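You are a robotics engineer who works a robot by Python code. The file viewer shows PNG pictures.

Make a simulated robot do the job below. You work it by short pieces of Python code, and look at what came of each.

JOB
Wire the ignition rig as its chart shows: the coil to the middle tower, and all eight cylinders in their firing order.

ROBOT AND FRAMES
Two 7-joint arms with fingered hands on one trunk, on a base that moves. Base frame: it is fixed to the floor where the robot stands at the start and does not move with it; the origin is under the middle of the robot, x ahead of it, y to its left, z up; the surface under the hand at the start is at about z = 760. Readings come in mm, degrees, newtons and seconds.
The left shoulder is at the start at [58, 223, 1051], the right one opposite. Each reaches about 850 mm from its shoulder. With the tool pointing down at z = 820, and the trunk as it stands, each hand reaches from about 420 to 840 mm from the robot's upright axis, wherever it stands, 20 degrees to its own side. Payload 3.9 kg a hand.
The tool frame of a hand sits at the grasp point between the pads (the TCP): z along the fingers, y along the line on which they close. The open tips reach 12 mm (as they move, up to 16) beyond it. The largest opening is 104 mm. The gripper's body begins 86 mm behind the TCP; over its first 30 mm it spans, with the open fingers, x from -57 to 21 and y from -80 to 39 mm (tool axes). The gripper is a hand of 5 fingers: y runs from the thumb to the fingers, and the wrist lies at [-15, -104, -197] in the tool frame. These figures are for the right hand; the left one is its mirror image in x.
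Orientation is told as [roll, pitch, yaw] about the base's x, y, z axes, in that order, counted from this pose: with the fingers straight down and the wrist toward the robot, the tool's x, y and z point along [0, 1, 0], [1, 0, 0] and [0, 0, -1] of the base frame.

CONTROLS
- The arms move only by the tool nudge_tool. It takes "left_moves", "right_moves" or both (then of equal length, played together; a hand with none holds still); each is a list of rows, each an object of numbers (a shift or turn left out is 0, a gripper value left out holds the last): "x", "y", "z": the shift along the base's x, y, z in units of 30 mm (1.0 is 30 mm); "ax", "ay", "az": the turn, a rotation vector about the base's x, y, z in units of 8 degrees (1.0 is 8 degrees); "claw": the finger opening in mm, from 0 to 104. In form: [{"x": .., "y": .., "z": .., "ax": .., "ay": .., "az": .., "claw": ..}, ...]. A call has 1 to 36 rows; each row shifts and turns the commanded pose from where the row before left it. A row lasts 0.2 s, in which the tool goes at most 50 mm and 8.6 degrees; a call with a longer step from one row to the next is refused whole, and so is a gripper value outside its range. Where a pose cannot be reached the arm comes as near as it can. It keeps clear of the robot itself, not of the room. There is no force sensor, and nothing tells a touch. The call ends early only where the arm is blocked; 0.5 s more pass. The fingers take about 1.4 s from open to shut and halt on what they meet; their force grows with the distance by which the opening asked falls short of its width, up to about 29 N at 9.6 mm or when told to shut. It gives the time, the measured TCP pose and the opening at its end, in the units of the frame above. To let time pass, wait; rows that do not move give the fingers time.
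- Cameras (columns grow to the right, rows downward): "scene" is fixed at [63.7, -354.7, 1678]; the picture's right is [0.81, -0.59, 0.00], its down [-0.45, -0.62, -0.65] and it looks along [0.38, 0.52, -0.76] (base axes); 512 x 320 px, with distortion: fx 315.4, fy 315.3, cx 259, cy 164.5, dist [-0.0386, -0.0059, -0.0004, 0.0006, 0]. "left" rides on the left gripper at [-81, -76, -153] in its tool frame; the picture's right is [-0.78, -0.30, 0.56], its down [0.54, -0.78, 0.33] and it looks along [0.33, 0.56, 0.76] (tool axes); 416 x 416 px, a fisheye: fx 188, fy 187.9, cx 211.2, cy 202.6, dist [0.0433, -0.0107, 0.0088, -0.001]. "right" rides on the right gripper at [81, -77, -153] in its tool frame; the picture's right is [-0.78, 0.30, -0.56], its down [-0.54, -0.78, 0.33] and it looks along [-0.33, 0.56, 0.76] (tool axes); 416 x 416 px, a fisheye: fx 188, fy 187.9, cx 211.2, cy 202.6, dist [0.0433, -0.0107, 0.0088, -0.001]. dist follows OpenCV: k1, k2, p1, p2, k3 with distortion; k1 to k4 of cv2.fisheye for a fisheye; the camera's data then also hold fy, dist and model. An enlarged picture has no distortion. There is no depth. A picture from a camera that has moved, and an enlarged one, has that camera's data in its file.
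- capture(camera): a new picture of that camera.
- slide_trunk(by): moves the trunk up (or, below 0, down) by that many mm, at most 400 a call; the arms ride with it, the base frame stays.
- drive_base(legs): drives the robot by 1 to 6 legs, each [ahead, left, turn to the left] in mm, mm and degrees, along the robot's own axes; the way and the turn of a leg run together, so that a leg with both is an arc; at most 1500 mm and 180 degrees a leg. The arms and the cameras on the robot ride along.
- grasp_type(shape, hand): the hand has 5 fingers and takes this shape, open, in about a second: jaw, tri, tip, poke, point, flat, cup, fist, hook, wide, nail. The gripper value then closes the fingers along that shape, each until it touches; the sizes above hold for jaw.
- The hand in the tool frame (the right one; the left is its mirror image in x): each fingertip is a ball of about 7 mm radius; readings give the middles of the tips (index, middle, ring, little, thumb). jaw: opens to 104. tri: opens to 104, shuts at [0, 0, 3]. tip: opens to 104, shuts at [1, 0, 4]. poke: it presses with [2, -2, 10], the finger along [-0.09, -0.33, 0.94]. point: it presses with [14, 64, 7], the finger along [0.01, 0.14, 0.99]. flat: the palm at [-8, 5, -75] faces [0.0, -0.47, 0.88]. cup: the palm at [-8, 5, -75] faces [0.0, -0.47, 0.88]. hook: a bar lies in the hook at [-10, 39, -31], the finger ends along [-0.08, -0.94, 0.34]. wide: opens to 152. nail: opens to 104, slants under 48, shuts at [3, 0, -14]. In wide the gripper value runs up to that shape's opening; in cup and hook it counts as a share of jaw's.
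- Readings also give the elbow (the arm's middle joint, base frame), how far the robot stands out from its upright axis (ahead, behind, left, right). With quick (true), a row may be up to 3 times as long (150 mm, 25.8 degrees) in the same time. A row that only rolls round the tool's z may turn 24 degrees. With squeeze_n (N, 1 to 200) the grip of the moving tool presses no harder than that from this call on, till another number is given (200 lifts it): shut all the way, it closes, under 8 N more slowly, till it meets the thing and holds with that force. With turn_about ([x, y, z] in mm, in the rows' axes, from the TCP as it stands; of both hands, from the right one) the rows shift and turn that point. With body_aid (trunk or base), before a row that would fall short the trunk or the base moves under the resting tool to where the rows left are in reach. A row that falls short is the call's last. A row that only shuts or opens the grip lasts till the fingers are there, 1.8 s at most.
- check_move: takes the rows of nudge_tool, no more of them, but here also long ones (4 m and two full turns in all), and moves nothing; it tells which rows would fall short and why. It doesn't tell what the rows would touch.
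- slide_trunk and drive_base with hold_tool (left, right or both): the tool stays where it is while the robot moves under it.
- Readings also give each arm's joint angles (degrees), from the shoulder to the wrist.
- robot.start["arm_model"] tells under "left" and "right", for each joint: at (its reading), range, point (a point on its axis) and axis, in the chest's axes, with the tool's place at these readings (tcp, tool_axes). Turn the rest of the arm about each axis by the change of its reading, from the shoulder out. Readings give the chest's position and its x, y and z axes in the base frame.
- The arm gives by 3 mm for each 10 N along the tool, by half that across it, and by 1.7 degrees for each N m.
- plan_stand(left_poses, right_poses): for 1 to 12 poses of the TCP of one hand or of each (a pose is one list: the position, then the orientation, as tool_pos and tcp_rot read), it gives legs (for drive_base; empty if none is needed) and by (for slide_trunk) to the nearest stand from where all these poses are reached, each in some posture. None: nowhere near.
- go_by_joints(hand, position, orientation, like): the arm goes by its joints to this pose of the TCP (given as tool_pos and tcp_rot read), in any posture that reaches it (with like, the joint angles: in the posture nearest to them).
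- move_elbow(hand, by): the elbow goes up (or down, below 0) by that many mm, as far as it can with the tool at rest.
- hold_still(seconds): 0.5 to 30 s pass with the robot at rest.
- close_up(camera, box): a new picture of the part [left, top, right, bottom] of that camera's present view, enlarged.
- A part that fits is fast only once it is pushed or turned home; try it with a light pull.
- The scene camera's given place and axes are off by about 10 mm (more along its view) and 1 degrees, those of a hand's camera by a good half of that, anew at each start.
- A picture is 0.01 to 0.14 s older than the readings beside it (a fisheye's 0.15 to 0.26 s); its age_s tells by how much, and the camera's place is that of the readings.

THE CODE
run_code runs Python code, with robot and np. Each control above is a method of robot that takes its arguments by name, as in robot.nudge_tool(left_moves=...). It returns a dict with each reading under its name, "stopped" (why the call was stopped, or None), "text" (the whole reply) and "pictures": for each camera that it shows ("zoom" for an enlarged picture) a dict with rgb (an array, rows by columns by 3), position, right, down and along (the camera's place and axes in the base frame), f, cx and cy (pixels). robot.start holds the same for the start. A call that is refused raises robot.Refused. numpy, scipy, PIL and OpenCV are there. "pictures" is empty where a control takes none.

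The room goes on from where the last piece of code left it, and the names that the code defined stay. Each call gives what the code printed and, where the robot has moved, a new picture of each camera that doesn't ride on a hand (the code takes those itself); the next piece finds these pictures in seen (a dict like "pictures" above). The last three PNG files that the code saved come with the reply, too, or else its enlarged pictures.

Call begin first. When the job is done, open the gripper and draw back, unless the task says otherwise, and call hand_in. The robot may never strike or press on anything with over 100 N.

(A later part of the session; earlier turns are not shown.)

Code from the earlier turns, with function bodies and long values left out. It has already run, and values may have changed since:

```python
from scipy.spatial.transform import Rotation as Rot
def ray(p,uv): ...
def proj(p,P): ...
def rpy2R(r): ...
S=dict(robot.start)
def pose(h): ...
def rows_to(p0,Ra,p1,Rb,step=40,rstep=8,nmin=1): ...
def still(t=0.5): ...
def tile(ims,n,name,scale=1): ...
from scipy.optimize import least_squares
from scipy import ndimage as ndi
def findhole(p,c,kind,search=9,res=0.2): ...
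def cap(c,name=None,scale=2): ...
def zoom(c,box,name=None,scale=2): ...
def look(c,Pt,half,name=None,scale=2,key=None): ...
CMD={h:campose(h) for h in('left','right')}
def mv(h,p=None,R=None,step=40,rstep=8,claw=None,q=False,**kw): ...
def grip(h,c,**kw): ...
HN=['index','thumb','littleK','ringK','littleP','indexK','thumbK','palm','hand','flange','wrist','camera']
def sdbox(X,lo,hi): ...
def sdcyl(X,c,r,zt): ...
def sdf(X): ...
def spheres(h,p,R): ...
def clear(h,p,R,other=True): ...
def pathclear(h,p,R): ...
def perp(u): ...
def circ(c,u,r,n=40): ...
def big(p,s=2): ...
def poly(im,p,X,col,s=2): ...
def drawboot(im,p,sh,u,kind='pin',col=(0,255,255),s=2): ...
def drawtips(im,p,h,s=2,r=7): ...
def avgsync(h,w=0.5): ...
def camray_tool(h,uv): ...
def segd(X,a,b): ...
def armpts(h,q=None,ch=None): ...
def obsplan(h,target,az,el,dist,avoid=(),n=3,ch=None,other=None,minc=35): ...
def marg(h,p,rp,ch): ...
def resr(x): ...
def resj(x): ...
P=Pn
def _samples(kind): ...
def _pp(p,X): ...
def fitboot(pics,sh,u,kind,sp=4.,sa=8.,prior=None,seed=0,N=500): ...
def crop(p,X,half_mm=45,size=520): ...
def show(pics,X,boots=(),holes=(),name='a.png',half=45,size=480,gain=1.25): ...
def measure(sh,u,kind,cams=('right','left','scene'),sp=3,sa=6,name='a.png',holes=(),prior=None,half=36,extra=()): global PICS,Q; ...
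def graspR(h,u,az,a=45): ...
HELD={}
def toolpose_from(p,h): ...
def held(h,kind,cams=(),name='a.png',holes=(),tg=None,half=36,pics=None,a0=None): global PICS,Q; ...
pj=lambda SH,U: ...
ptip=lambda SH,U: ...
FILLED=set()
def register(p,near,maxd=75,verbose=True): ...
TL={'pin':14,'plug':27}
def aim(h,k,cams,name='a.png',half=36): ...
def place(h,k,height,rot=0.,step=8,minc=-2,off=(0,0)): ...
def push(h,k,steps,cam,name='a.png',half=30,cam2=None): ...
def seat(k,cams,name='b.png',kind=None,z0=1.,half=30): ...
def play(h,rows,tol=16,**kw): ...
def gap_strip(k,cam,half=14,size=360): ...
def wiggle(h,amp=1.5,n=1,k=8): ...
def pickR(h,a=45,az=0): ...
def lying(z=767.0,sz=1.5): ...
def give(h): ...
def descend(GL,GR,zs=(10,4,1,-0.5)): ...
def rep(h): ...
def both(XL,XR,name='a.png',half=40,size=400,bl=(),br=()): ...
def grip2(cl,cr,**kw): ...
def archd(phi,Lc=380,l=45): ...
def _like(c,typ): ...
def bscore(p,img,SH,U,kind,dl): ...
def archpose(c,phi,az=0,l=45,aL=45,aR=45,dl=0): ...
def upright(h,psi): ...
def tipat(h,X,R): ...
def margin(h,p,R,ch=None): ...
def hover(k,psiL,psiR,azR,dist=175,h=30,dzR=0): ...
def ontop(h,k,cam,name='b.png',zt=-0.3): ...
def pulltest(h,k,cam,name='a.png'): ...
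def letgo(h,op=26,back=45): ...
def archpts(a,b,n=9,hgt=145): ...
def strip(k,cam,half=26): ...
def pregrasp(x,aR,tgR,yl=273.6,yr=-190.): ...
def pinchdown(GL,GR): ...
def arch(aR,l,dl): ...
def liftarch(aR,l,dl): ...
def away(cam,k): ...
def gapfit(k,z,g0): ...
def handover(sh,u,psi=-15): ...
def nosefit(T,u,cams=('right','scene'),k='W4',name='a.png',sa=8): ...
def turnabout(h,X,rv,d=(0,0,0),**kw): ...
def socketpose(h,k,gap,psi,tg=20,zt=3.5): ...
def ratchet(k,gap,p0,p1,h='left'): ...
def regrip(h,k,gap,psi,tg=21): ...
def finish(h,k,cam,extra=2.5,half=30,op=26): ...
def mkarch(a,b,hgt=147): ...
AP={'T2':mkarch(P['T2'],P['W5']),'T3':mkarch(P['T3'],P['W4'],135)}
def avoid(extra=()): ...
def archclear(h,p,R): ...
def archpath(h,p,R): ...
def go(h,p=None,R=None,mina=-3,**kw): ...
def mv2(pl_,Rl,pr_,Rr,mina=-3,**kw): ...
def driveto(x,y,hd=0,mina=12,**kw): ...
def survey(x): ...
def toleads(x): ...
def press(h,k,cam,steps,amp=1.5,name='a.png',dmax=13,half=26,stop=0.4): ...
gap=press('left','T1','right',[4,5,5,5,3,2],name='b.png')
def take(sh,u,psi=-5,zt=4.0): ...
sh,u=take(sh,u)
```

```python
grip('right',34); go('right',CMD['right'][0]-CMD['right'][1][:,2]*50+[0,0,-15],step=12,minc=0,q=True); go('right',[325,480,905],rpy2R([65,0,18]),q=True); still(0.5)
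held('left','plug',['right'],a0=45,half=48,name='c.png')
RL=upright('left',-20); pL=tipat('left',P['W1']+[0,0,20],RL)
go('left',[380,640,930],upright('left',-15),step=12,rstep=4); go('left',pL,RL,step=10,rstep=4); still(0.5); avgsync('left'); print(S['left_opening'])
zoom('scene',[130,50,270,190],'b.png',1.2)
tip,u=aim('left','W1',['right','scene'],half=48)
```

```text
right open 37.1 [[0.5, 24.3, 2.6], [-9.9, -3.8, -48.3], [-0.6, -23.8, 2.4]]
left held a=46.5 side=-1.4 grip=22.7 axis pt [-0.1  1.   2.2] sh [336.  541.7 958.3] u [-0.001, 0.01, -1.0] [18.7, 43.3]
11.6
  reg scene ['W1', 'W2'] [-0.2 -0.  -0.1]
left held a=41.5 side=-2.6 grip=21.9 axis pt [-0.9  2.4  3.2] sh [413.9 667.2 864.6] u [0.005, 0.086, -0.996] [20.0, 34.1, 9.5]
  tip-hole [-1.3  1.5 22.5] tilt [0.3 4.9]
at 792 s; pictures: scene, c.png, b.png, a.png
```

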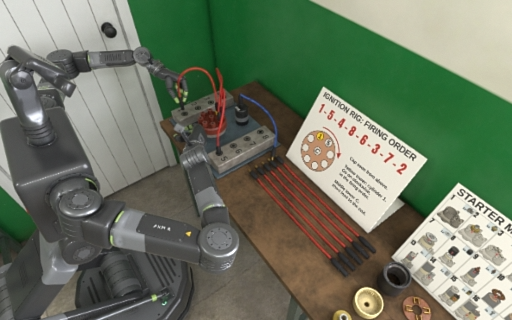

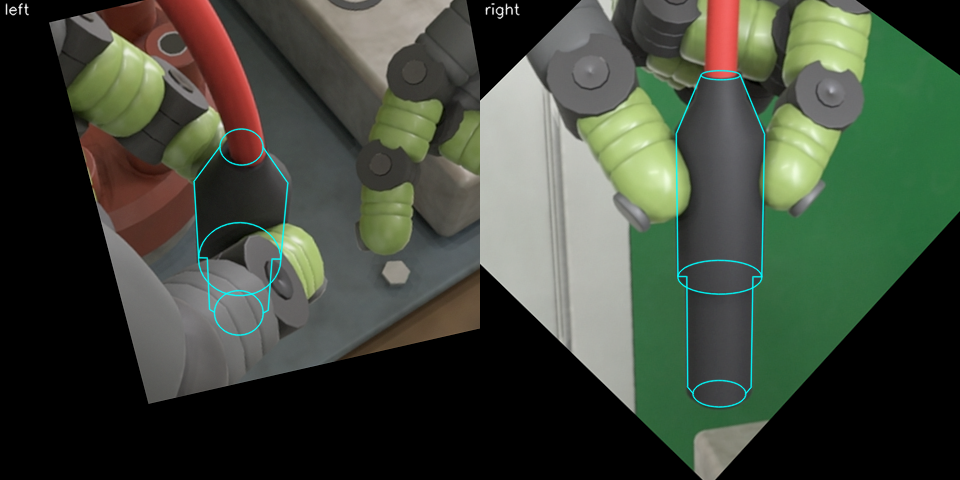

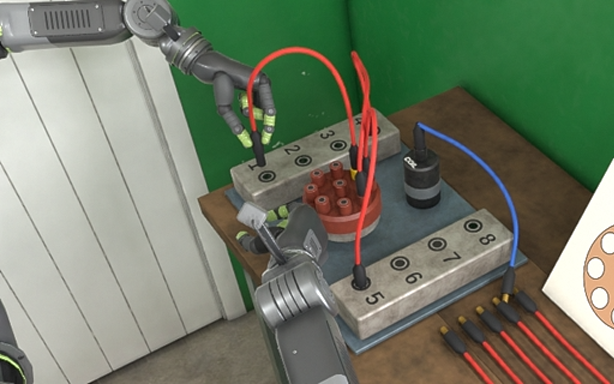

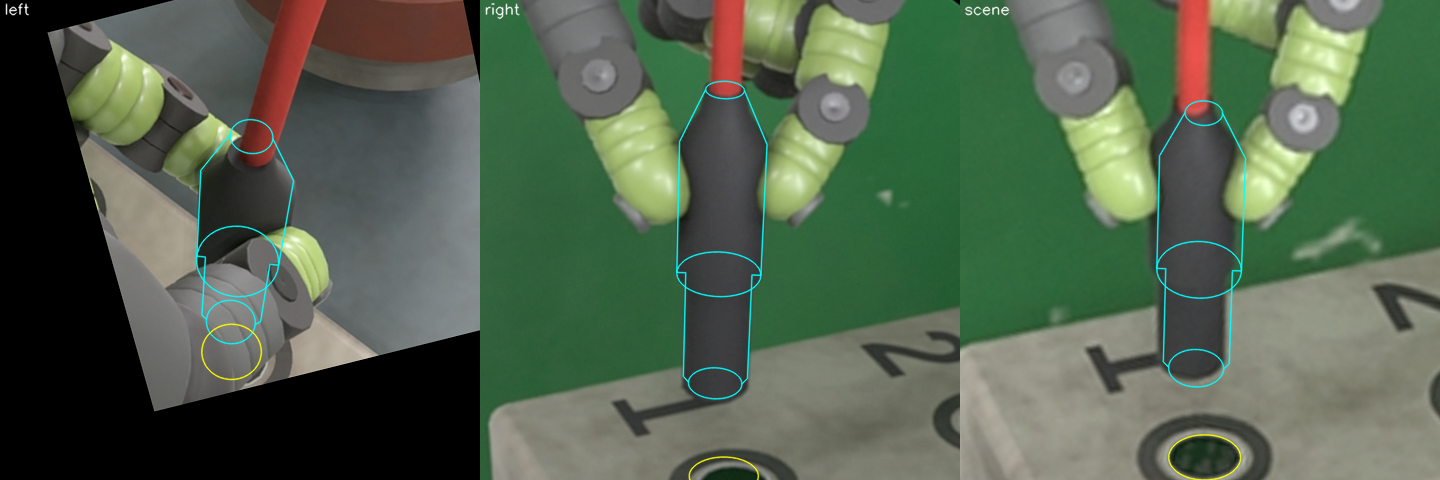

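```python
def register(p,near,maxd=75,verbose=True):
    offs=[];nm=[]
    H,W=p['rgb'].shape[:2]
    for k in P:
        if k in FILLED or np.linalg.norm(P[k][:2]-np.array(near)[:2])>maxd or abs(P[k][2]-near[2])>40: continue
        uv=proj(p,P[k])[0]
        if not(18<uv[0]<W-18 and 18<uv[1]<H-18): continue
        X,s=findhole(p,P[k],'W' if k[0]=='W' else 'T',6,0.15)
        if s>(0.72 if k[0]=='W' else 0.5) and np.abs(X-P[k]).max()<5.8:
            d=ray(p,proj(p,X))[0]; o=P[k]-X; offs.append(o-(o@d)*d); nm.append(k)
    key=(p['cam'],tuple(np.round(p['position']/15)))
    if offs: o=np.median(offs,0); REGC[p['cam']]=(p['position'].copy(),o)
    elif p['cam'] in REGC and np.linalg.norm(REGC[p['cam']][0]-p['position'])<6: o=REGC[p['cam']][1]+REGC[p['cam']][0]-p['position']; nm='kept'
    else: return p
    p=dict(p); p['position']=p['position']+o; p['reg']=o
    if verbose: print('  reg',p['cam'],nm,o)
    return p
REGC={}
register(look('right',P['W1']+[0,0,5],35),P['W1'])
place('left','W1',7,rot=0.5); tip,u=aim('left','W1',['right','scene'],half=44,name='b.png')
place('left','W1',4,rot=0.5); gap=press('left','W1','right',[0,6,6],amp=0,dmax=4,half=34,stop=-9)
```

```text
reg right ['W1', 'W2'] [-1.5  1.8  1.4]
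  reg right ['W1', 'W2'] [-1.7  2.   1.5]
  reg scene ['W1', 'W2'] [-0.1 -0.  -0.1]
left held a=41.4 side=-1.6 grip=21.9 axis pt [ 0.  -0.4  2. ] sh [414.5 669.1 849.3] u [0.025, 0.041, -0.999] [22.7, 33.3, 27.6]
  tip-hole [-0.2  2.2  7.1] tilt [1.4 2.4]
  cmd tip 4.0 give [-2.6 -1.2  1.3] gap 29.9 tilt [ 0.6 -0.1] 21.3 open 11.6
  cmd tip -2.0 give [-1.4 -0.4  0.8] gap 22.5 tilt [ 0.2 -0.3] 20.1 open 11.6
  cmd tip -8.0 give [-0.6 -1.3 -0.2] gap 17.3 tilt [ 0.8 -0.4] 19.2 open 11.7
at 797 s; pictures: scene, b.png, a.png
```

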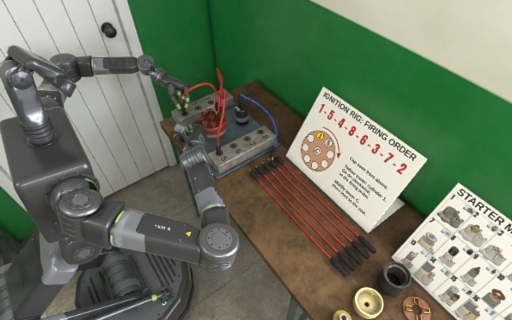

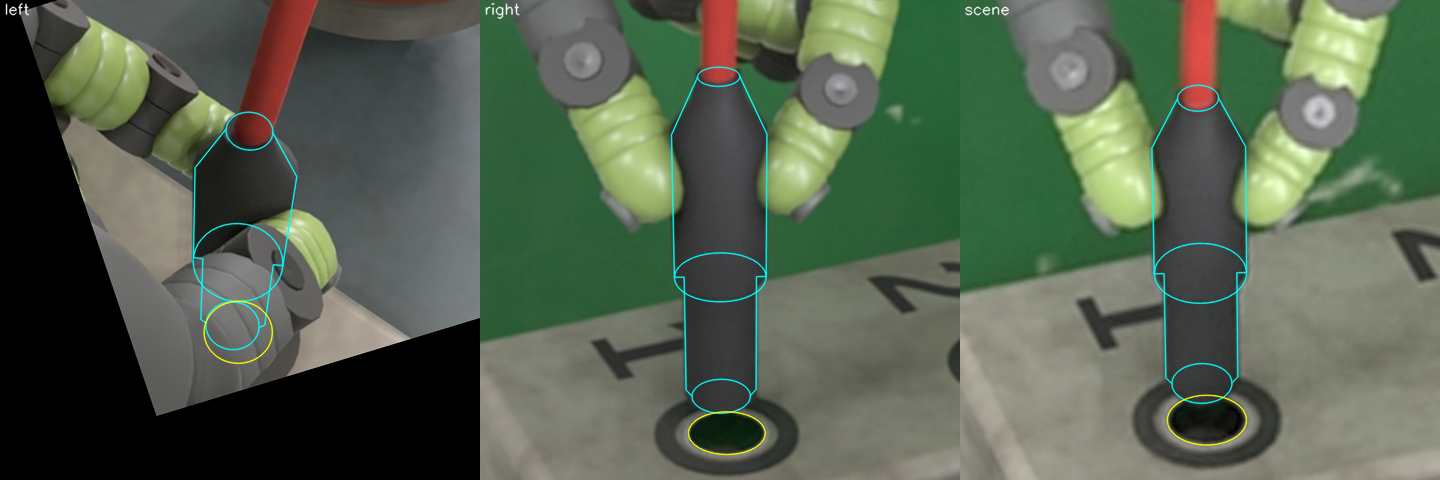

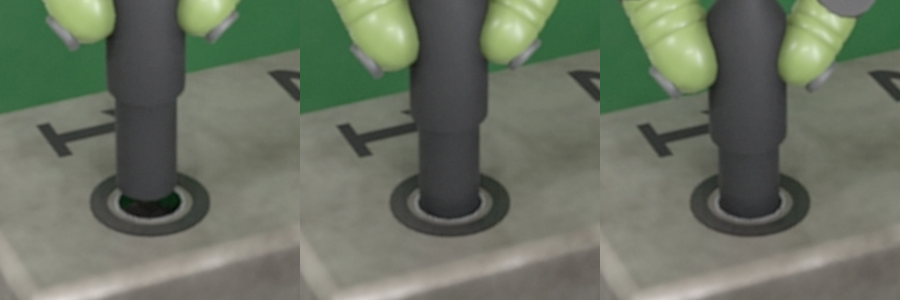

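```python
gap=press('left','W1','right',[7,7,6,4,3,3],half=34,dmax=10,stop=1.0,name='b.png')
if gap<1.0: finish('left','W1','right',extra=2,op=30)
```

```text
cmd tip -15.0 give [0.6 0.1 0.8] gap 12.2 tilt [-0.9  0.7] 18.3 open 11.7
  cmd tip -22.0 give [ 0.5 -0.2  4.1] gap 8.7 tilt [-0.9  0.4] 18.2 open 11.7
  cmd tip -28.0 give [ 0.8 -0.3  9.4] gap 6.8 tilt [-0.9 -0.7] 18.1 open 11.8
  cmd tip -32.0 give [1.3 0.7 7.3] gap 2.3 tilt [-0.9 -0.1] 16.9 open 11.5
  cmd tip -35.0 give [2.  0.1 7.5] gap -0.2 tilt [-1.5  0.7] 16.2 open 11.8
  cmd tip -37.0 give [2.2 0.1 9.1] gap -0.2 tilt [-1.4  1. ] 16.4 open 11.8
  cmd tip -27.4 give [0.4 0.8 0.8] gap -0.3 tilt [0.  0.5] 16.2 open 11.5
  cmd tip -23.9 give [-0.1 -0.5 -2.8] gap -0.2 tilt [0.  0.5] 16.5 open 11.5
  cmd tip -26.4 give [ 0.3 -0.4 -0.7] gap -0.4 tilt [-0.3  0.3] 16.4 open 11.6
left open 31.2 [[0.5, 22.6, 4.2], [7.9, -5.5, -49.4], [0.2, -24.1, 2.8]]
at 822 s; pictures: scene, b.png, a.png
```

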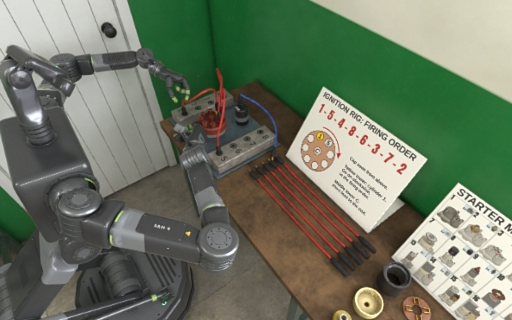

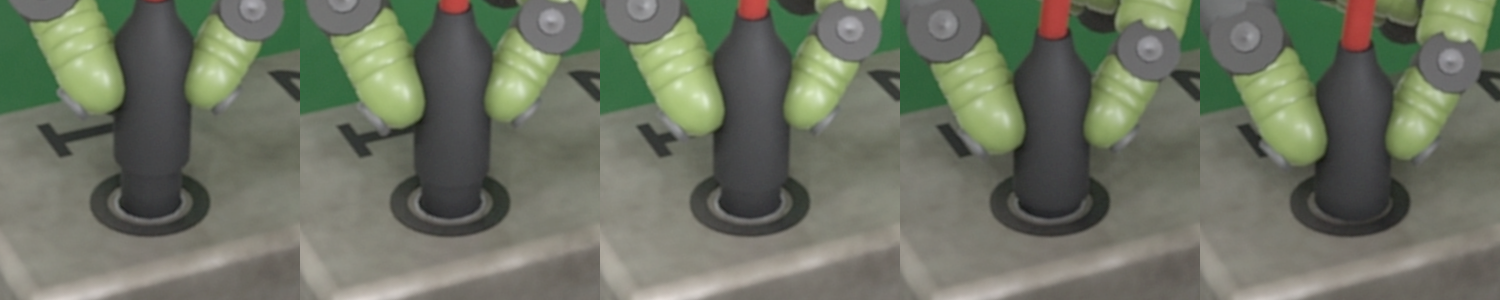

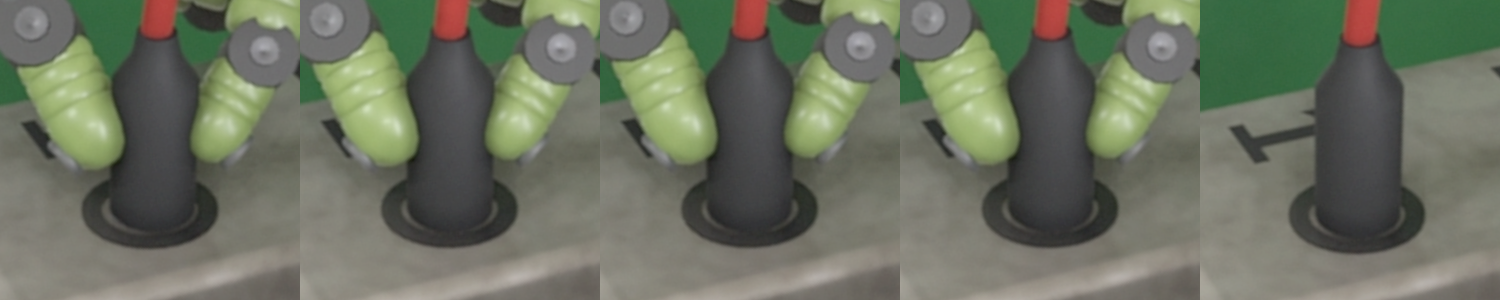

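```python
from scipy.interpolate import CubicSpline
def cmask(p,col):
    c=p['rgb'].astype(np.float32); r,g,b=c[...,0],c[...,1],c[...,2]
    m=((r-g)/(r+10)>0.5)&(r>110)&(np.abs(g-b)<22) if col=='r' else ((b-r)/(b+10)>0.5)&(b>80)
    return m
def trace(A,pics,col='r',L=380,n=7,endfree=False):
    DT=[]
    for p in pics:
        m=cmask(p,col); DT.append((ndi.distance_transform_edt(~m)-0.5*np.minimum(ndi.distance_transform_edt(m),2)).astype(np.float32))
    s=np.r_[0,np.cumsum(np.linalg.norm(np.diff(A,axis=0),axis=1))]; s/=s[-1]; ts=np.linspace(0,1,n+2)
    C0=np.c_[[np.interp(ts,s,A[:,i]) for i in range(3)]].T; tt=np.linspace(0,1,41)
    def curve(x): return CubicSpline(ts,np.vstack([C0[0],x.reshape(-1,3),C0[-1]]),bc_type='natural')(tt)
    def f(x):
        X=curve(x); r=[]
        for p,d in zip(pics,DT):
            uv=proj(p,X); H,W=d.shape; ins=(uv[:,0]>0)&(uv[:,0]<W-1)&(uv[:,1]>0)&(uv[:,1]<H-1)
            v=ndi.map_coordinates(d,[uv[:,1],uv[:,0]],order=1,mode='nearest')+1
            r.append(ins*v*np.linalg.norm(X-p['position'],axis=1)/p['f']/3)
        seg=np.linalg.norm(np.diff(X,axis=0),axis=1)
        return np.concatenate(r+[(seg-L/40)/0.7,np.diff(X,2,axis=0).ravel()/1.2])
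    s_=least_squares(f,C0[1:-1].ravel(),loss='soft_l1',diff_step=1e-3,max_nfev=60); return curve(s_.x)
def showarch(pics,name='a.png',X=(490,530,930),half=200,size=520):
    ims=[]
    for p in pics:
        q=crop(p,X,half,size); im=np.ascontiguousarray(np.clip(255*(q['rgb']/255.)**0.8,0,255).astype(np.uint8))
        for k,A in AP.items(): poly(im,q,A,(0,255,255),1)
        ims.append(im)
    tile(ims,min(3,len(ims)),name)
AP['T1']=mkarch(P['T1'],P['W1'])
go('left',[400,790,1010],rpy2R([-50,0,0]),q=True); go('right',[300,330,960],rpy2R([60,0,25]),q=True); still(0.5)
def wide():
    return [cap('left'),cap('right'),zoom('scene',[150,55,310,185])]
WP=wide()
for k in AP: AP[k]=trace(AP[k],WP)
showarch(WP)
for k in AP: print(k,AP[k][::5].round().astype(int).tolist())
```

```text
T2 [[510, 512, 912], [537, 533, 957], [523, 503, 981], [484, 471, 976], [456, 436, 975], [430, 402, 978], [444, 386, 943], [439, 405, 902], [415, 388, 857]]
T3 [[487, 489, 912], [486, 478, 961], [515, 510, 982], [543, 547, 976], [564, 590, 967], [578, 639, 963], [596, 678, 948], [611, 681, 904], [607, 668, 857]]
T1 [[510, 544, 912], [540, 533, 950], [554, 550, 977], [518, 558, 987], [479, 531, 997], [440, 511, 1004], [406, 527, 981], [409, 569, 953], [415, 668, 857]]
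at 826 s; pictures: scene, a.png
```

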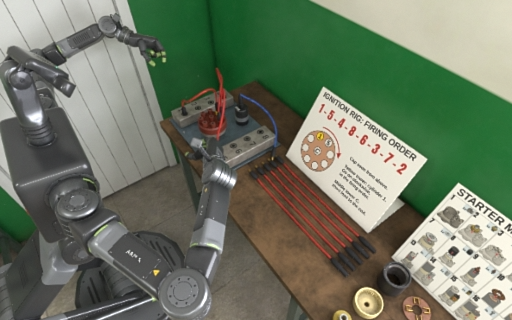

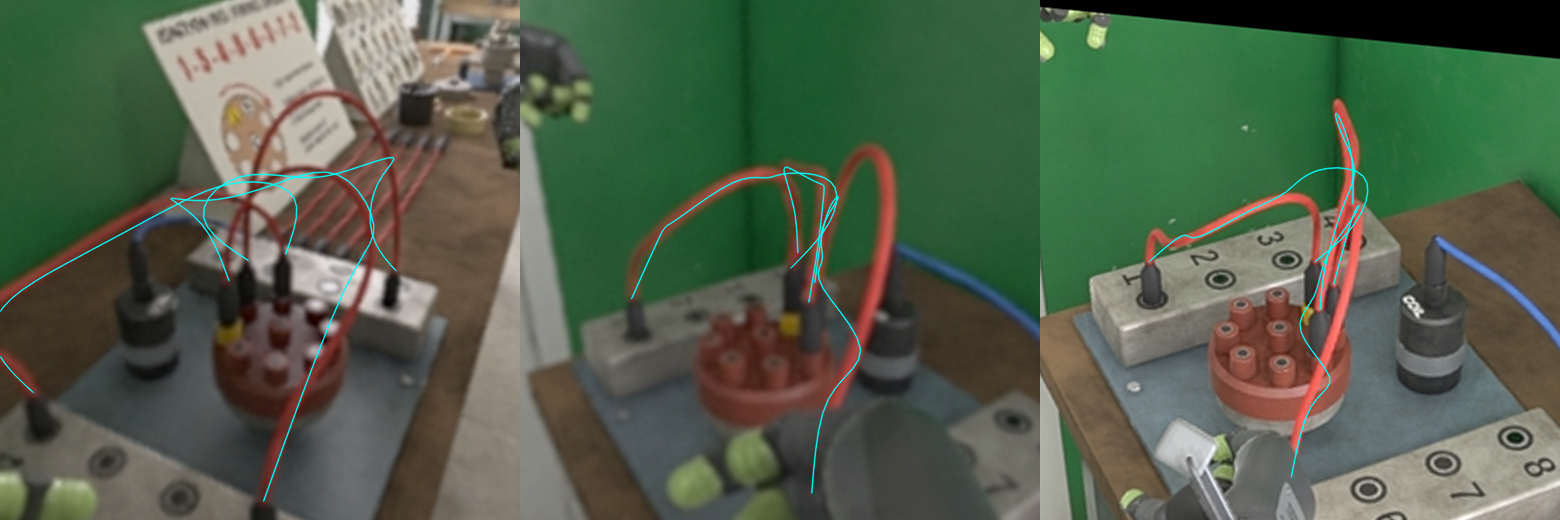

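```python
AP={'T2':mkarch(P['T2'],P['W5']),'T3':mkarch(P['T3'],P['W4'],135)}
go('left',[400,760,1090],rpy2R([-25,0,10]),q=True); still(0.5)
X=np.array([450,580,930.]); WP=[look('left',X,75),look('right',X,65),look('scene',X,42)]; Q=show(WP,X,half=130,size=560)
```

```text
at 828 s; pictures: scene, a.png
```

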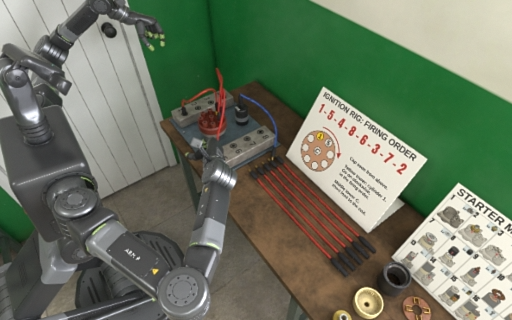

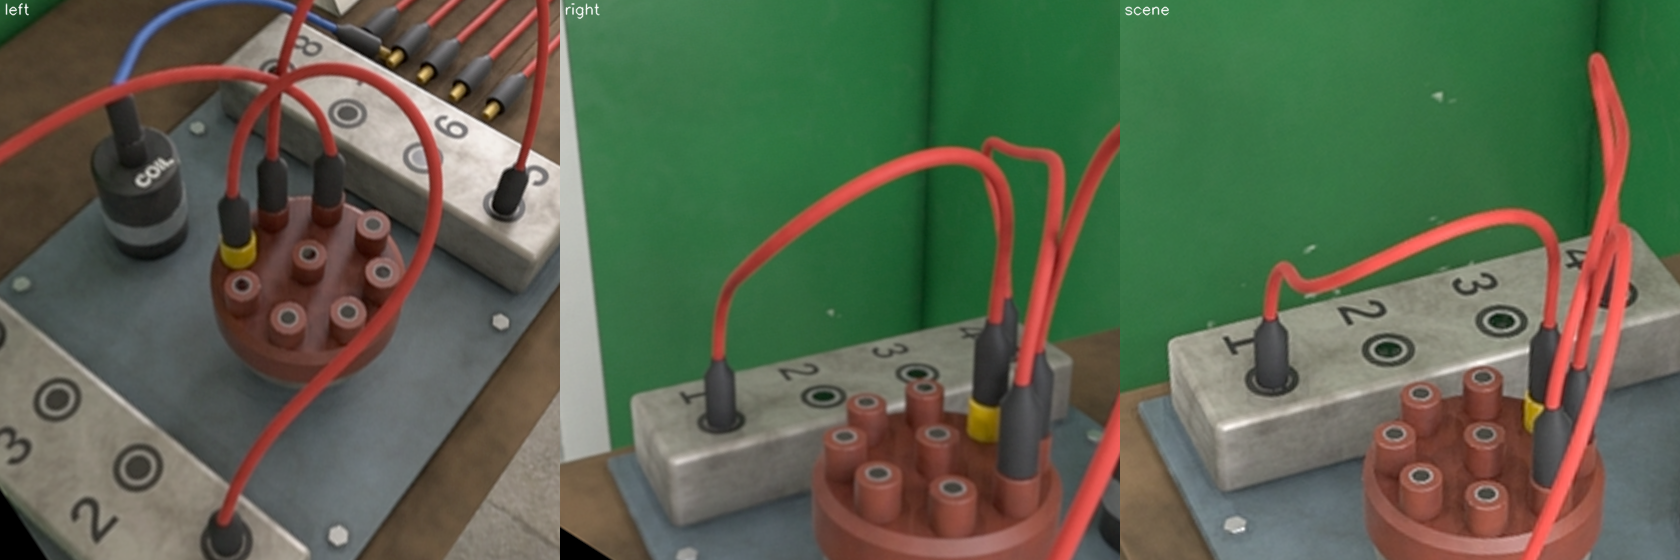

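```python
def trace(A,pics,col='r',L=380,n=6):
    A=np.array(A,float); PX=[]
    from scipy.spatial import cKDTree
    from scipy.ndimage import maximum_filter
    for p in pics:
        m=cmask(p,col); d=ndi.distance_transform_edt(m); sk=(d>=maximum_filter(d,3)-0.35)&(d>0.9); v,u_=np.nonzero(sk); D_=ray(p,np.c_[u_,v]); PX.append((cKDTree(D_),D_))
    s=np.r_[0,np.cumsum(np.linalg.norm(np.diff(A,axis=0),axis=1))]; s/=s[-1]; ts=np.linspace(0,1,n+2); tt=np.linspace(0,1,41)
    C0=CubicSpline(s,A)(ts); B=CubicSpline(ts,np.eye(n+2),bc_type='natural')(tt); C=C0.copy()
    for it,sg in enumerate([14,10,8,6,5,4,3,3]):
        X=B@C; T=[]
        for p,(tr,D_) in zip(pics,PX):
            v=X-p['position']; r=np.linalg.norm(v,axis=1); dd,i=tr.query(v/r[:,None]); T.append((p['position'],D_[i],np.exp(-0.5*(dd*r/sg/1.5)**2)))
        def f(x):
            X=B@np.vstack([C0[0],x.reshape(-1,3),C0[-1]]); r=[]
            tg=np.gradient(X,axis=0)
            for o,d,w in T:
                nn=np.cross(d,tg); nn/=np.linalg.norm(nn,axis=1)[:,None]+1e-9; r.append(w*((X-o)*nn).sum(1)/2)
            seg=np.linalg.norm(np.diff(X,axis=0),axis=1)
            return np.concatenate(r+[(seg-L/40)/1.0,np.diff(X,2,axis=0).ravel()/1.5,(x-C[1:-1].ravel())/15])
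        C[1:-1]=least_squares(f,C[1:-1].ravel(),max_nfev=10).x.reshape(-1,3)
    return B@C
top_=lambda k:P[k]+[0,0,41.5]
AP['T1']=trace([top_('T1'),[503,540,965],[470,525,1005],[420,522,995],[385,555,950],[388,605,915],[408,652,897],top_('W1')],WP)
WP2=[look('left',[520,560,940],100),cap('right'),zoom('scene',[150,55,310,185])]
AP['T3']=trace([top_('T3'),[495,497,965],[520,535,1000],[550,585,1005],[580,635,985],[600,662,920],top_('W4')],WP2)
AP['T2']=trace(AP['T2'][::3],WP2)
showarch(WP2)
for k in AP: print(k,AP[k][::5].round().astype(int).tolist())
```

```text
T2 [[510, 512, 912], [506, 501, 960], [507, 487, 1006], [486, 462, 1042], [457, 435, 1033], [436, 414, 994], [422, 396, 953], [420, 385, 905], [415, 388, 857]]
T3 [[487, 489, 912], [505, 501, 953], [532, 531, 974], [554, 572, 979], [571, 615, 974], [587, 660, 965], [604, 691, 943], [613, 686, 899], [607, 668, 857]]
T1 [[510, 544, 912], [507, 533, 958], [484, 520, 996], [440, 514, 1003], [405, 530, 979], [397, 566, 950], [405, 607, 926], [412, 643, 898], [415, 668, 857]]
at 828 s; pictures: a.png
```

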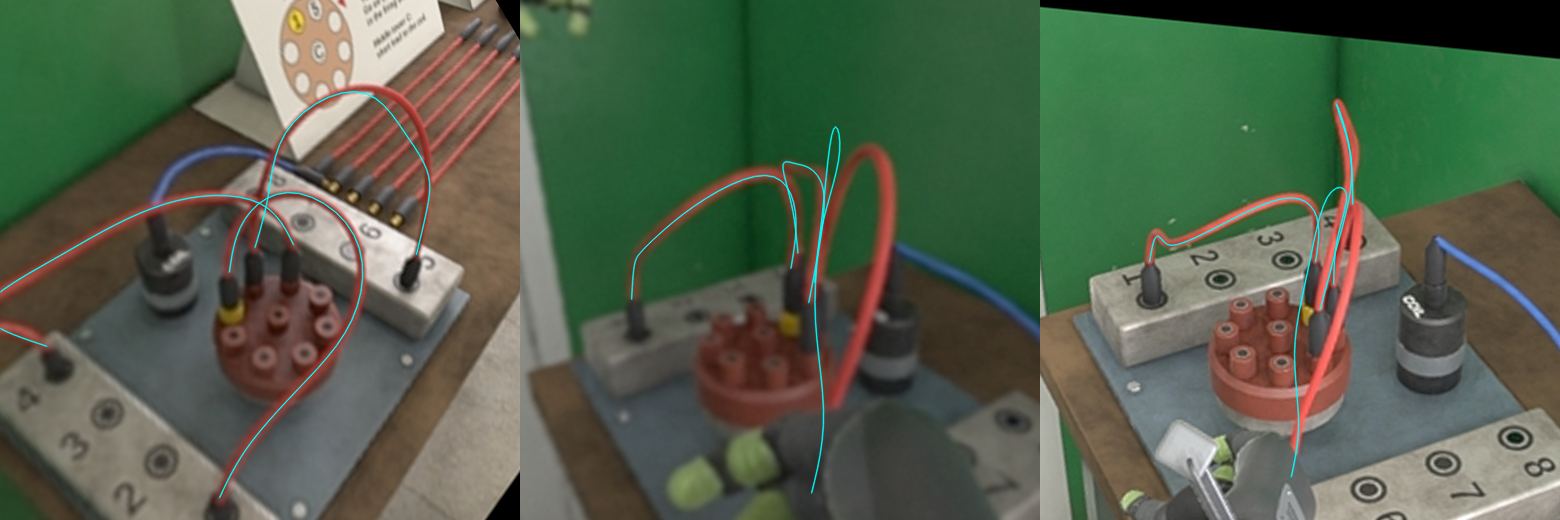

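```python
AP['T2']=trace([top_('T2'),[512,500,965],[505,470,1015],[480,435,1025],[450,405,990],[422,388,915],top_('W5')],WP2)
print(AP['T2'][::5].round().astype(int).tolist())
A=AP['T1']; c=A[19]; print(c,A[20]-A[18])
Rv=rpy2R([0,0,33]); 
a,b=top_('T1'),top_('W1'); e=(b-a)/np.linalg.norm(b-a)
def swung(c,ang): return a+Rot.from_rotvec(e*ang,degrees=True).apply(c-a)
print([swung(c,x).round() for x in(30,60,90,110)])
go('left',[400,600,1110],rpy2R([-5,0,25]),claw=34,q=True); go('left',c+[0,0,50],Rv,q=True,step=20); go('left',c+[0,0,5],step=10,mina=-30); still(0.5)
show([look('left',c,35),look('right',c,35),look('scene',c,27)],c,half=50,size=400);
```

```text
[[510, 512, 912], [508, 503, 958], [506, 487, 1001], [493, 454, 1032], [475, 415, 1027], [456, 389, 993], [433, 381, 950], [419, 383, 905], [415, 388, 857]]
[410.3 524.7 984.9] [-10.7  10.  -11.5]
[array([ 446.,  567., 1017.]), array([ 497.,  606., 1020.]), array([548., 633., 992.]), array([575., 639., 959.])]
at 834 s; pictures: scene, a.png
```

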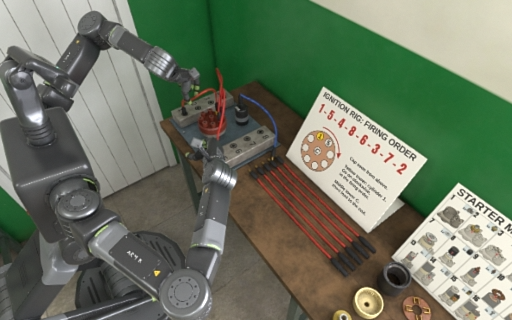

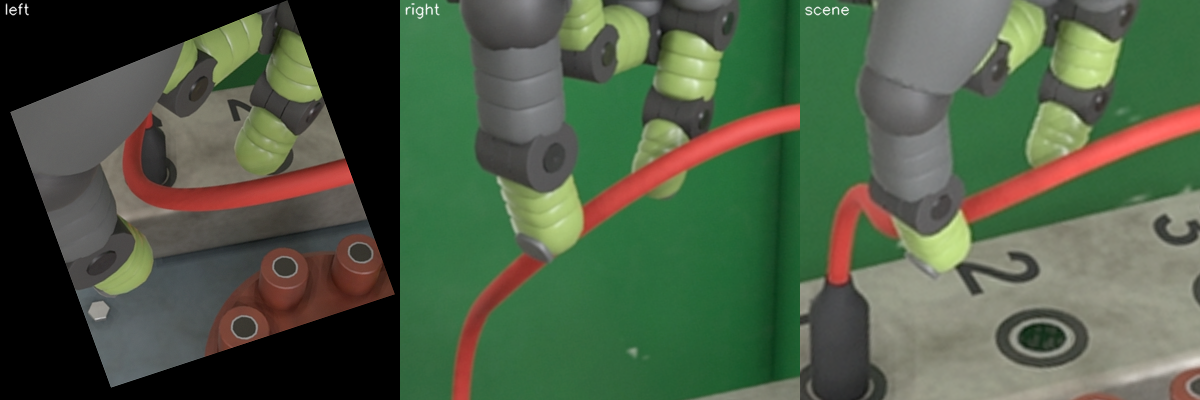

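```python
go('left',c+[0,0,-17],step=8,mina=-50); grip('left',4)
for ang in(15,30,45,60,75): go('left',swung(c,ang)+[0,0,-17]+[-12,16,0]*np.array(ang/75),step=8,mina=-60,q=True)
still(10); zoom('scene',[150,40,290,170],'b.png',1.1)
grip('left',34); go('left',CMD['left'][0]+[-5,-5,60],step=10,mina=-60,q=True); go('left',[400,760,1090],rpy2R([-25,0,10]),q=True,mina=-60); still(8)
X=np.array([470,590,930.]); WP=[look('left',X,80),look('right',X,65),look('scene',X,45)]; Q=show(WP,X,half=140,size=500)
```

```text
left open 5.3 [[-1.9, 4.3, 3.8], [9.3, -4.1, -48.6], [-0.4, -7.8, 2.2]]
left open 34.6 [[0.1, 23.5, 4.0], [8.6, -4.1, -46.2], [-0.1, -25.0, 3.0]]
at 867 s; pictures: scene, b.png, a.png
```

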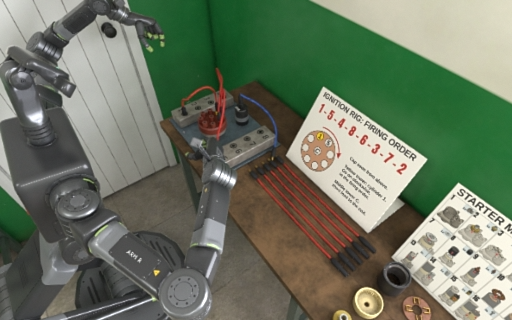

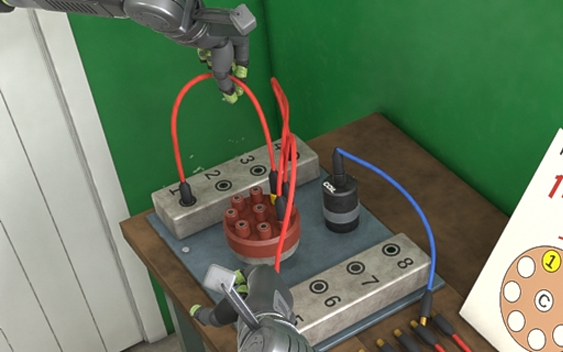

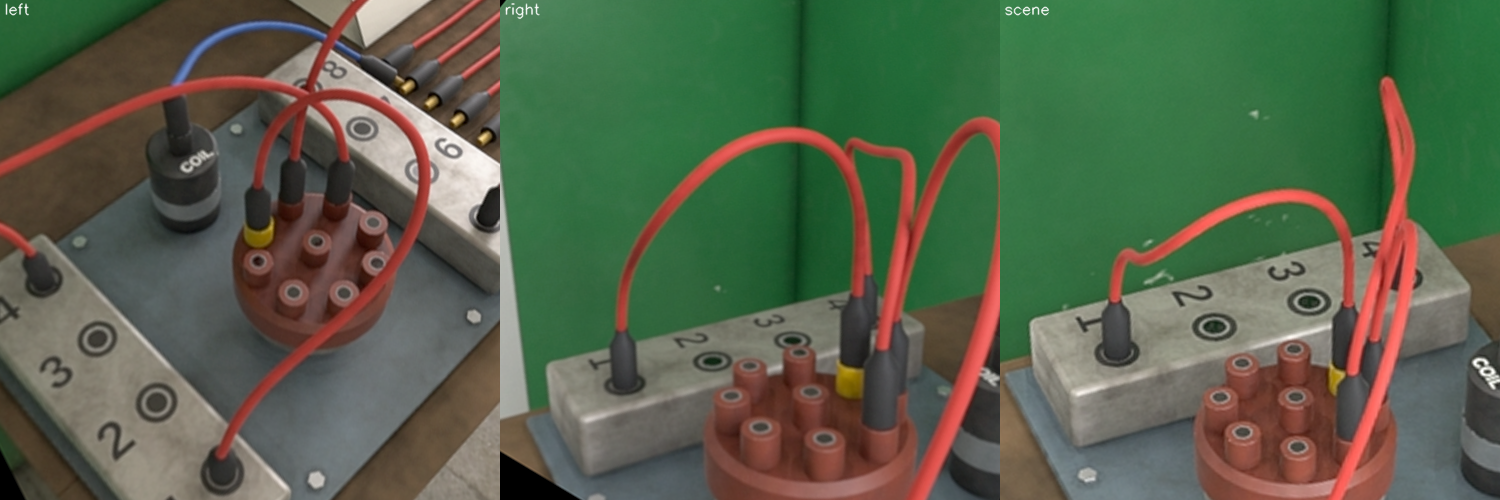

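```python
AP['T1']=trace(AP['T1'][::4],WP); print(AP['T1'][::5].round().astype(int).tolist())
print([margin('left',*socketpose('left','W1',0,p)) for p in(-50,-40,-20,0,20,35,50)])
def ratchet(k,gap,p0,p1,h='left',sq=200,mina=-25):
    p,R=socketpose(h,k,gap,p0,21); hb=-R[:,2]*[1,1,0]; hb/=np.linalg.norm(hb)
    go(h,p+hb*40+[0,0,12],R,claw=36,step=20,minc=5,q=True); avgsync(h,0.5); go(h,p,R,step=10,minc=3,mina=mina); play(h,[dict(claw=0)],squeeze_n=sq); g1=give(h)
    rows=[];cur=CMD[h]
    for ps in np.linspace(p0,p1,int(abs(p1-p0)/5)+1)[1:]:
        nx=socketpose(h,k,gap,ps,21); rows+=rows_to(*cur,*nx,1e9,1e9); cur=nx
    t=robot.check_move(**{h+'_moves':rows})['text']
    assert 'every row' in t,t
    play(h,rows); print('give',g1,give(h),Rot.from_matrix(pose(h)[1]@CMD[h][1].T).as_rotvec(degrees=True),'open',S[h+'_opening']); a=zoom('scene',[165,60,255,150])['rgb']; play(h,[dict(claw=36)],squeeze_n=200); still(0.5)
    p,R=CMD[h]; hb=-R[:,2]*[1,1,0]; hb/=np.linalg.norm(hb); go(h,p+hb*40+[0,0,12],step=10,minc=3,mina=mina); still(1.5)
    return a,zoom('scene',[165,60,255,150])['rgb']
go('left',[400,770,930],rpy2R([-45,0,10]),q=True)
a0=zoom('scene',[165,60,255,150])['rgb']; a,b=ratchet('W1',0,22,-35,sq=12); tile([a0,a,b],3,'a.png')
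```

```text
[[510, 544, 912], [505, 535, 959], [483, 528, 1000], [440, 523, 1013], [406, 537, 990], [399, 570, 956], [407, 609, 930], [413, 644, 898], [415, 668, 857]]
[29, 39, 46, 35, 22, 15, 11]
give [-1.4  0.5 -0.3] [0.5 1.4 0.2] [-0.4  0.  -0.1] open 13.6
at 882 s; pictures: scene, a.png
```

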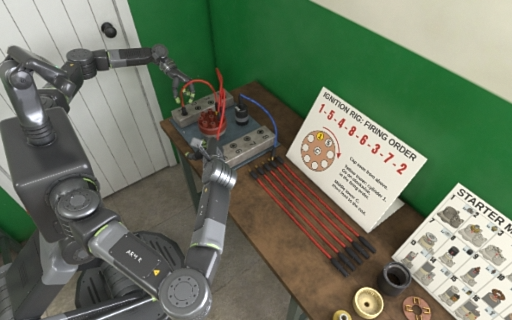

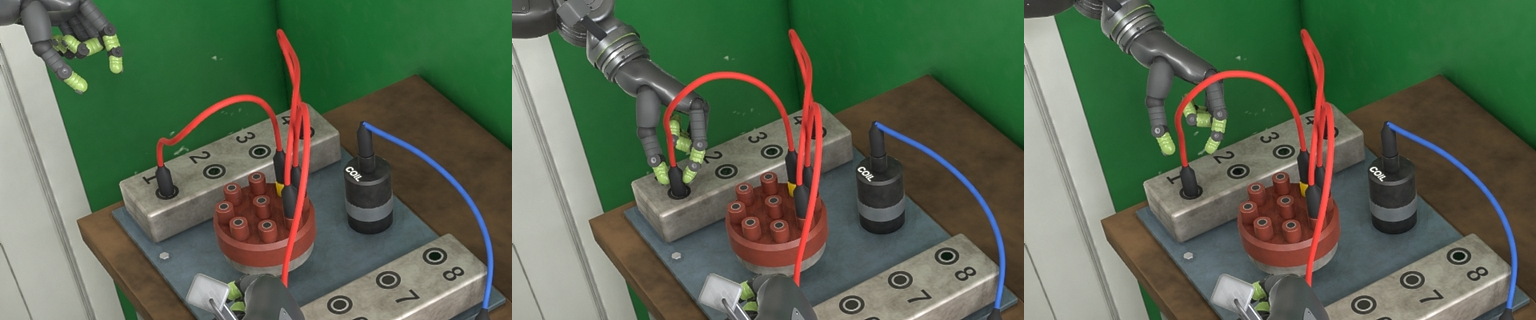

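```python
pics={c:cap(c) for c in ['scene','left','right']}
from PIL import Image
Image.fromarray(pics['scene']['rgb']).resize((1024,640)).save('s.png')
z=zoom('scene',[140,40,290,190]); Image.fromarray(z['rgb']).resize((900,900)).save('z.png')
Image.fromarray(np.hstack([pics['left']['rgb'],pics['right']['rgb']])).resize((1664,832)).save('h.png')
```

```text
at 882 s; pictures: s.png, z.png, h.png
```

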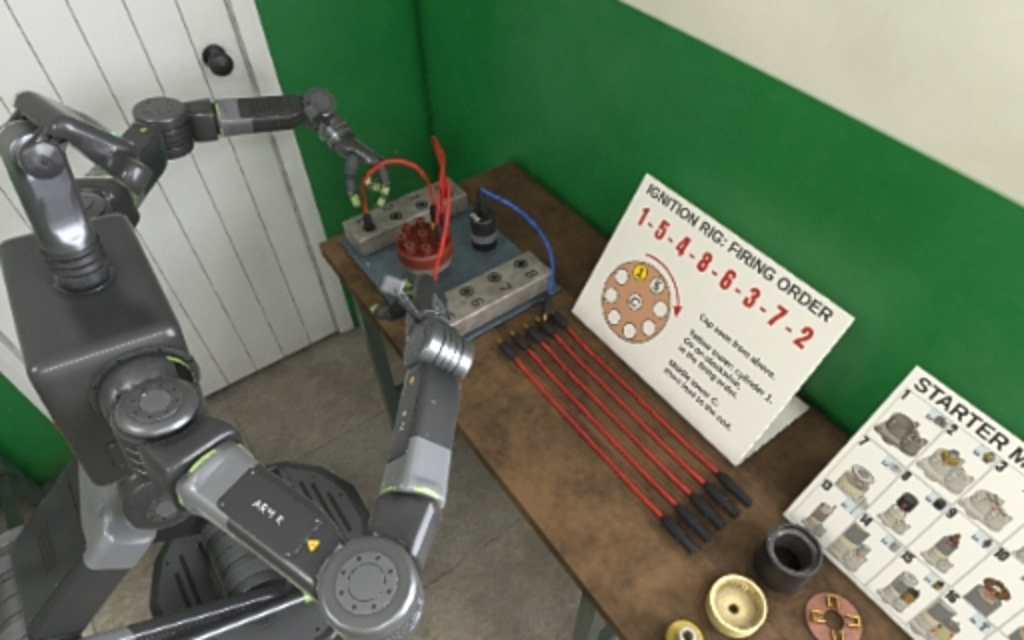

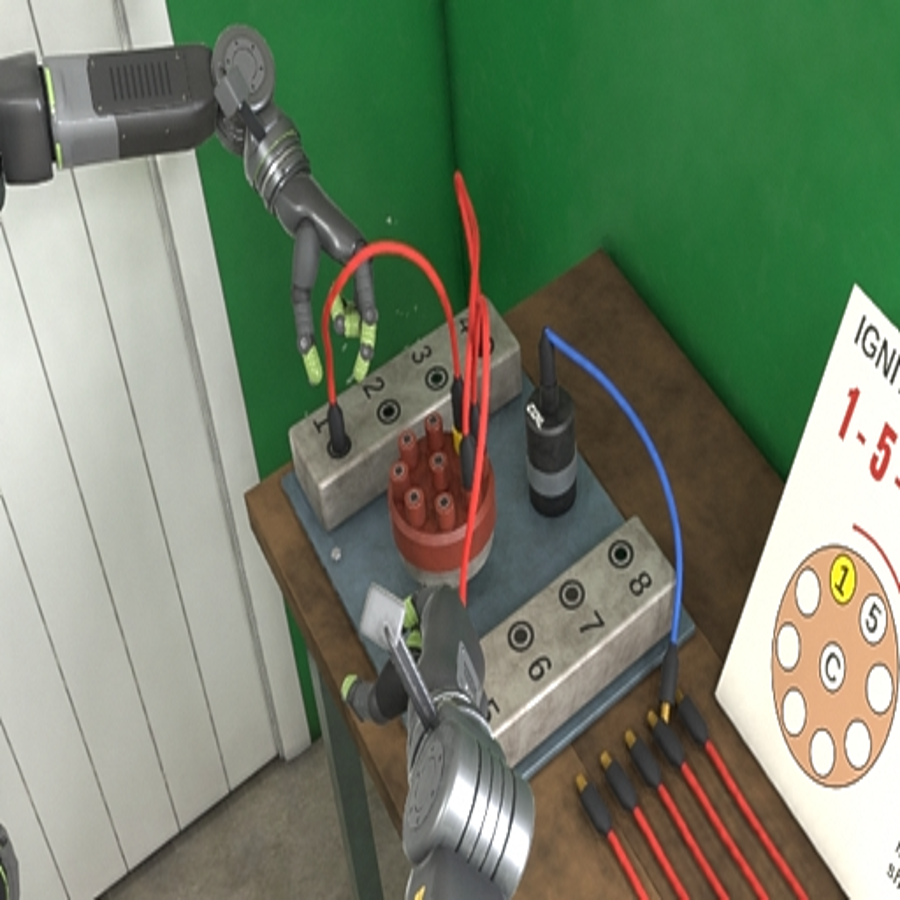

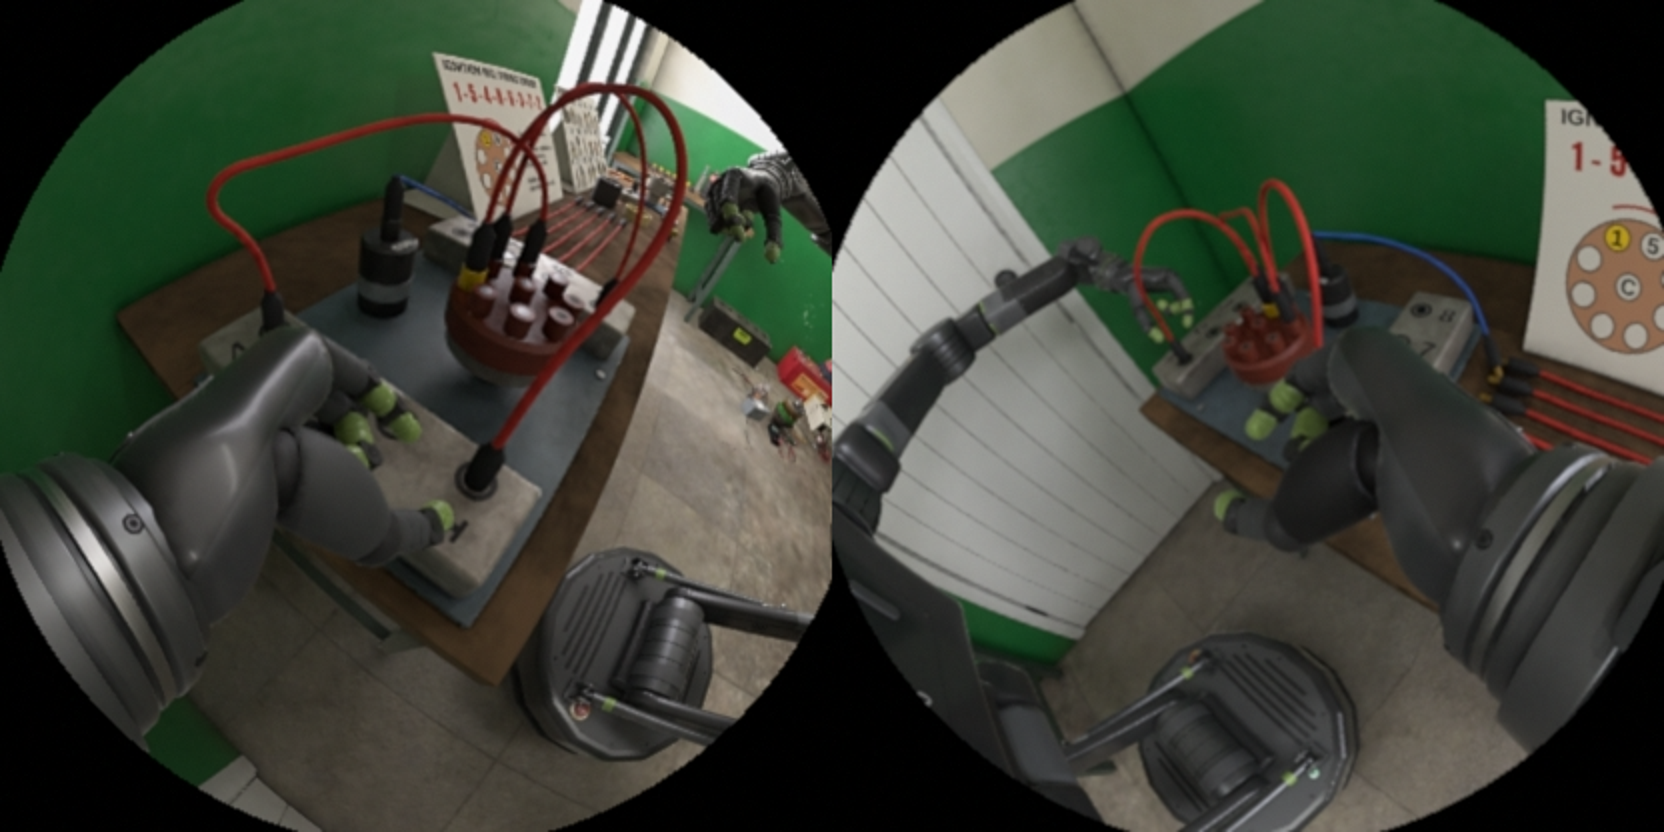

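```python
print(HN)
pics=wide()
A=trace(mkarch(P['T1'],P['W1'])+np.sin(np.linspace(0,np.pi,31))[:,None]*[-35,-30,-10],pics); AP['T1']=A
print(np.round(A[::4])); showarch(pics)
```

```text
['index', 'thumb', 'littleK', 'ringK', 'littleP', 'indexK', 'thumbK', 'palm', 'hand', 'flange', 'wrist', 'camera']
[[ 510.  544.  912.]
 [ 505.  536.  949.]
 [ 496.  534.  986.]
 [ 477.  541. 1018.]
 [ 445.  555. 1031.]
 [ 417.  572. 1018.]
 [ 402.  593.  989.]
 [ 402.  615.  958.]
 [ 407.  634.  926.]
 [ 412.  651.  892.]
 [ 415.  668.  857.]]
at 882 s; pictures: a.png
```

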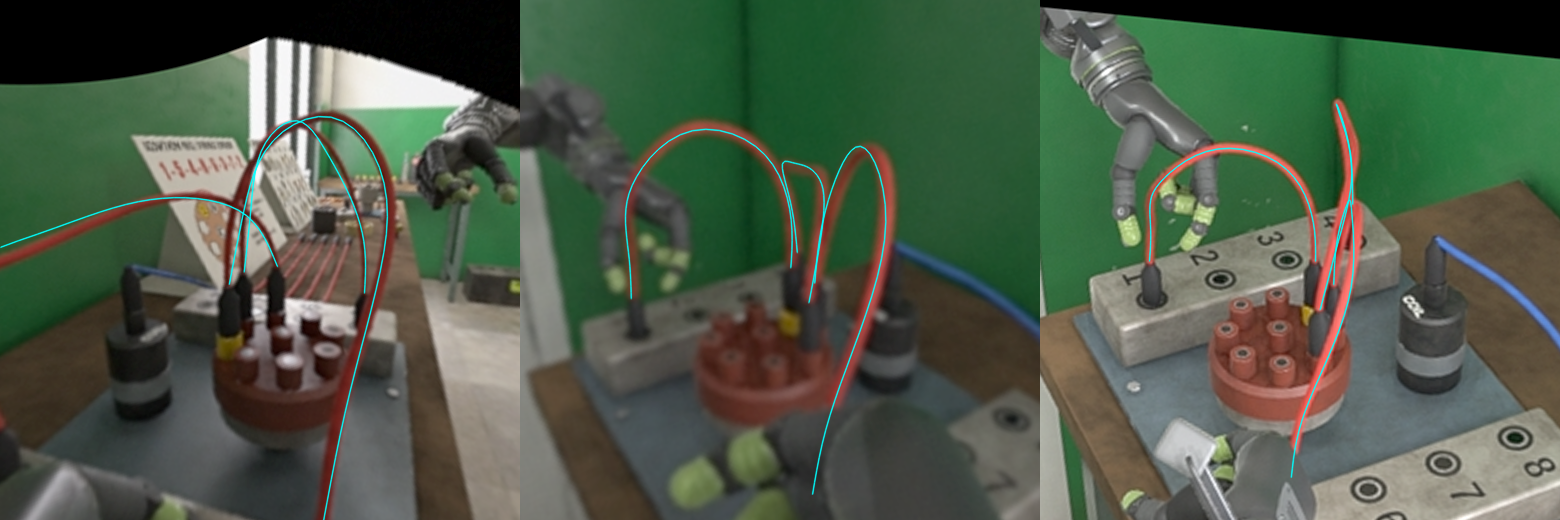

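```python
ims=[]
for i in range(2):
    a,b=ratchet('W1',0,22,-35,sq=12); 
    pics=wide(); AP['T1']=trace(AP['T1']+np.sin(np.linspace(0,np.pi,41))[:,None]*[20,15,0],pics); print(np.round(AP['T1'][::5]).tolist(), ((AP['T1'][:,:2]-P['T1'][:2])@[0.794,0.608])[::5].round())
showarch(pics)
```

```text
give [0.2 0.9 0. ] [-0.6  2.2 -0.4] [-0.2 -0.1  0.1] open 13.8
[[510.0, 544.0, 912.0], [504.0, 535.0, 959.0], [491.0, 543.0, 1004.0], [462.0, 567.0, 1033.0], [427.0, 593.0, 1027.0], [407.0, 618.0, 991.0], [406.0, 640.0, 949.0], [411.0, 655.0, 903.0], [415.0, 668.0, 857.0]] [  0. -10. -16. -25. -36. -37. -25. -11.   0.]
give [ 0.8  0.8 -0. ] [ 2.3  1.3 -1. ] [-0.1 -0.   0.1] open 10.4
[[510.0, 544.0, 912.0], [505.0, 537.0, 960.0], [493.0, 548.0, 1004.0], [467.0, 575.0, 1034.0], [434.0, 606.0, 1030.0], [412.0, 631.0, 996.0], [407.0, 649.0, 952.0], [410.0, 660.0, 905.0], [415.0, 668.0, 857.0]] [  0.  -9. -12. -15. -23. -25. -18.  -9.   0.]
at 908 s; pictures: scene, a.png
```

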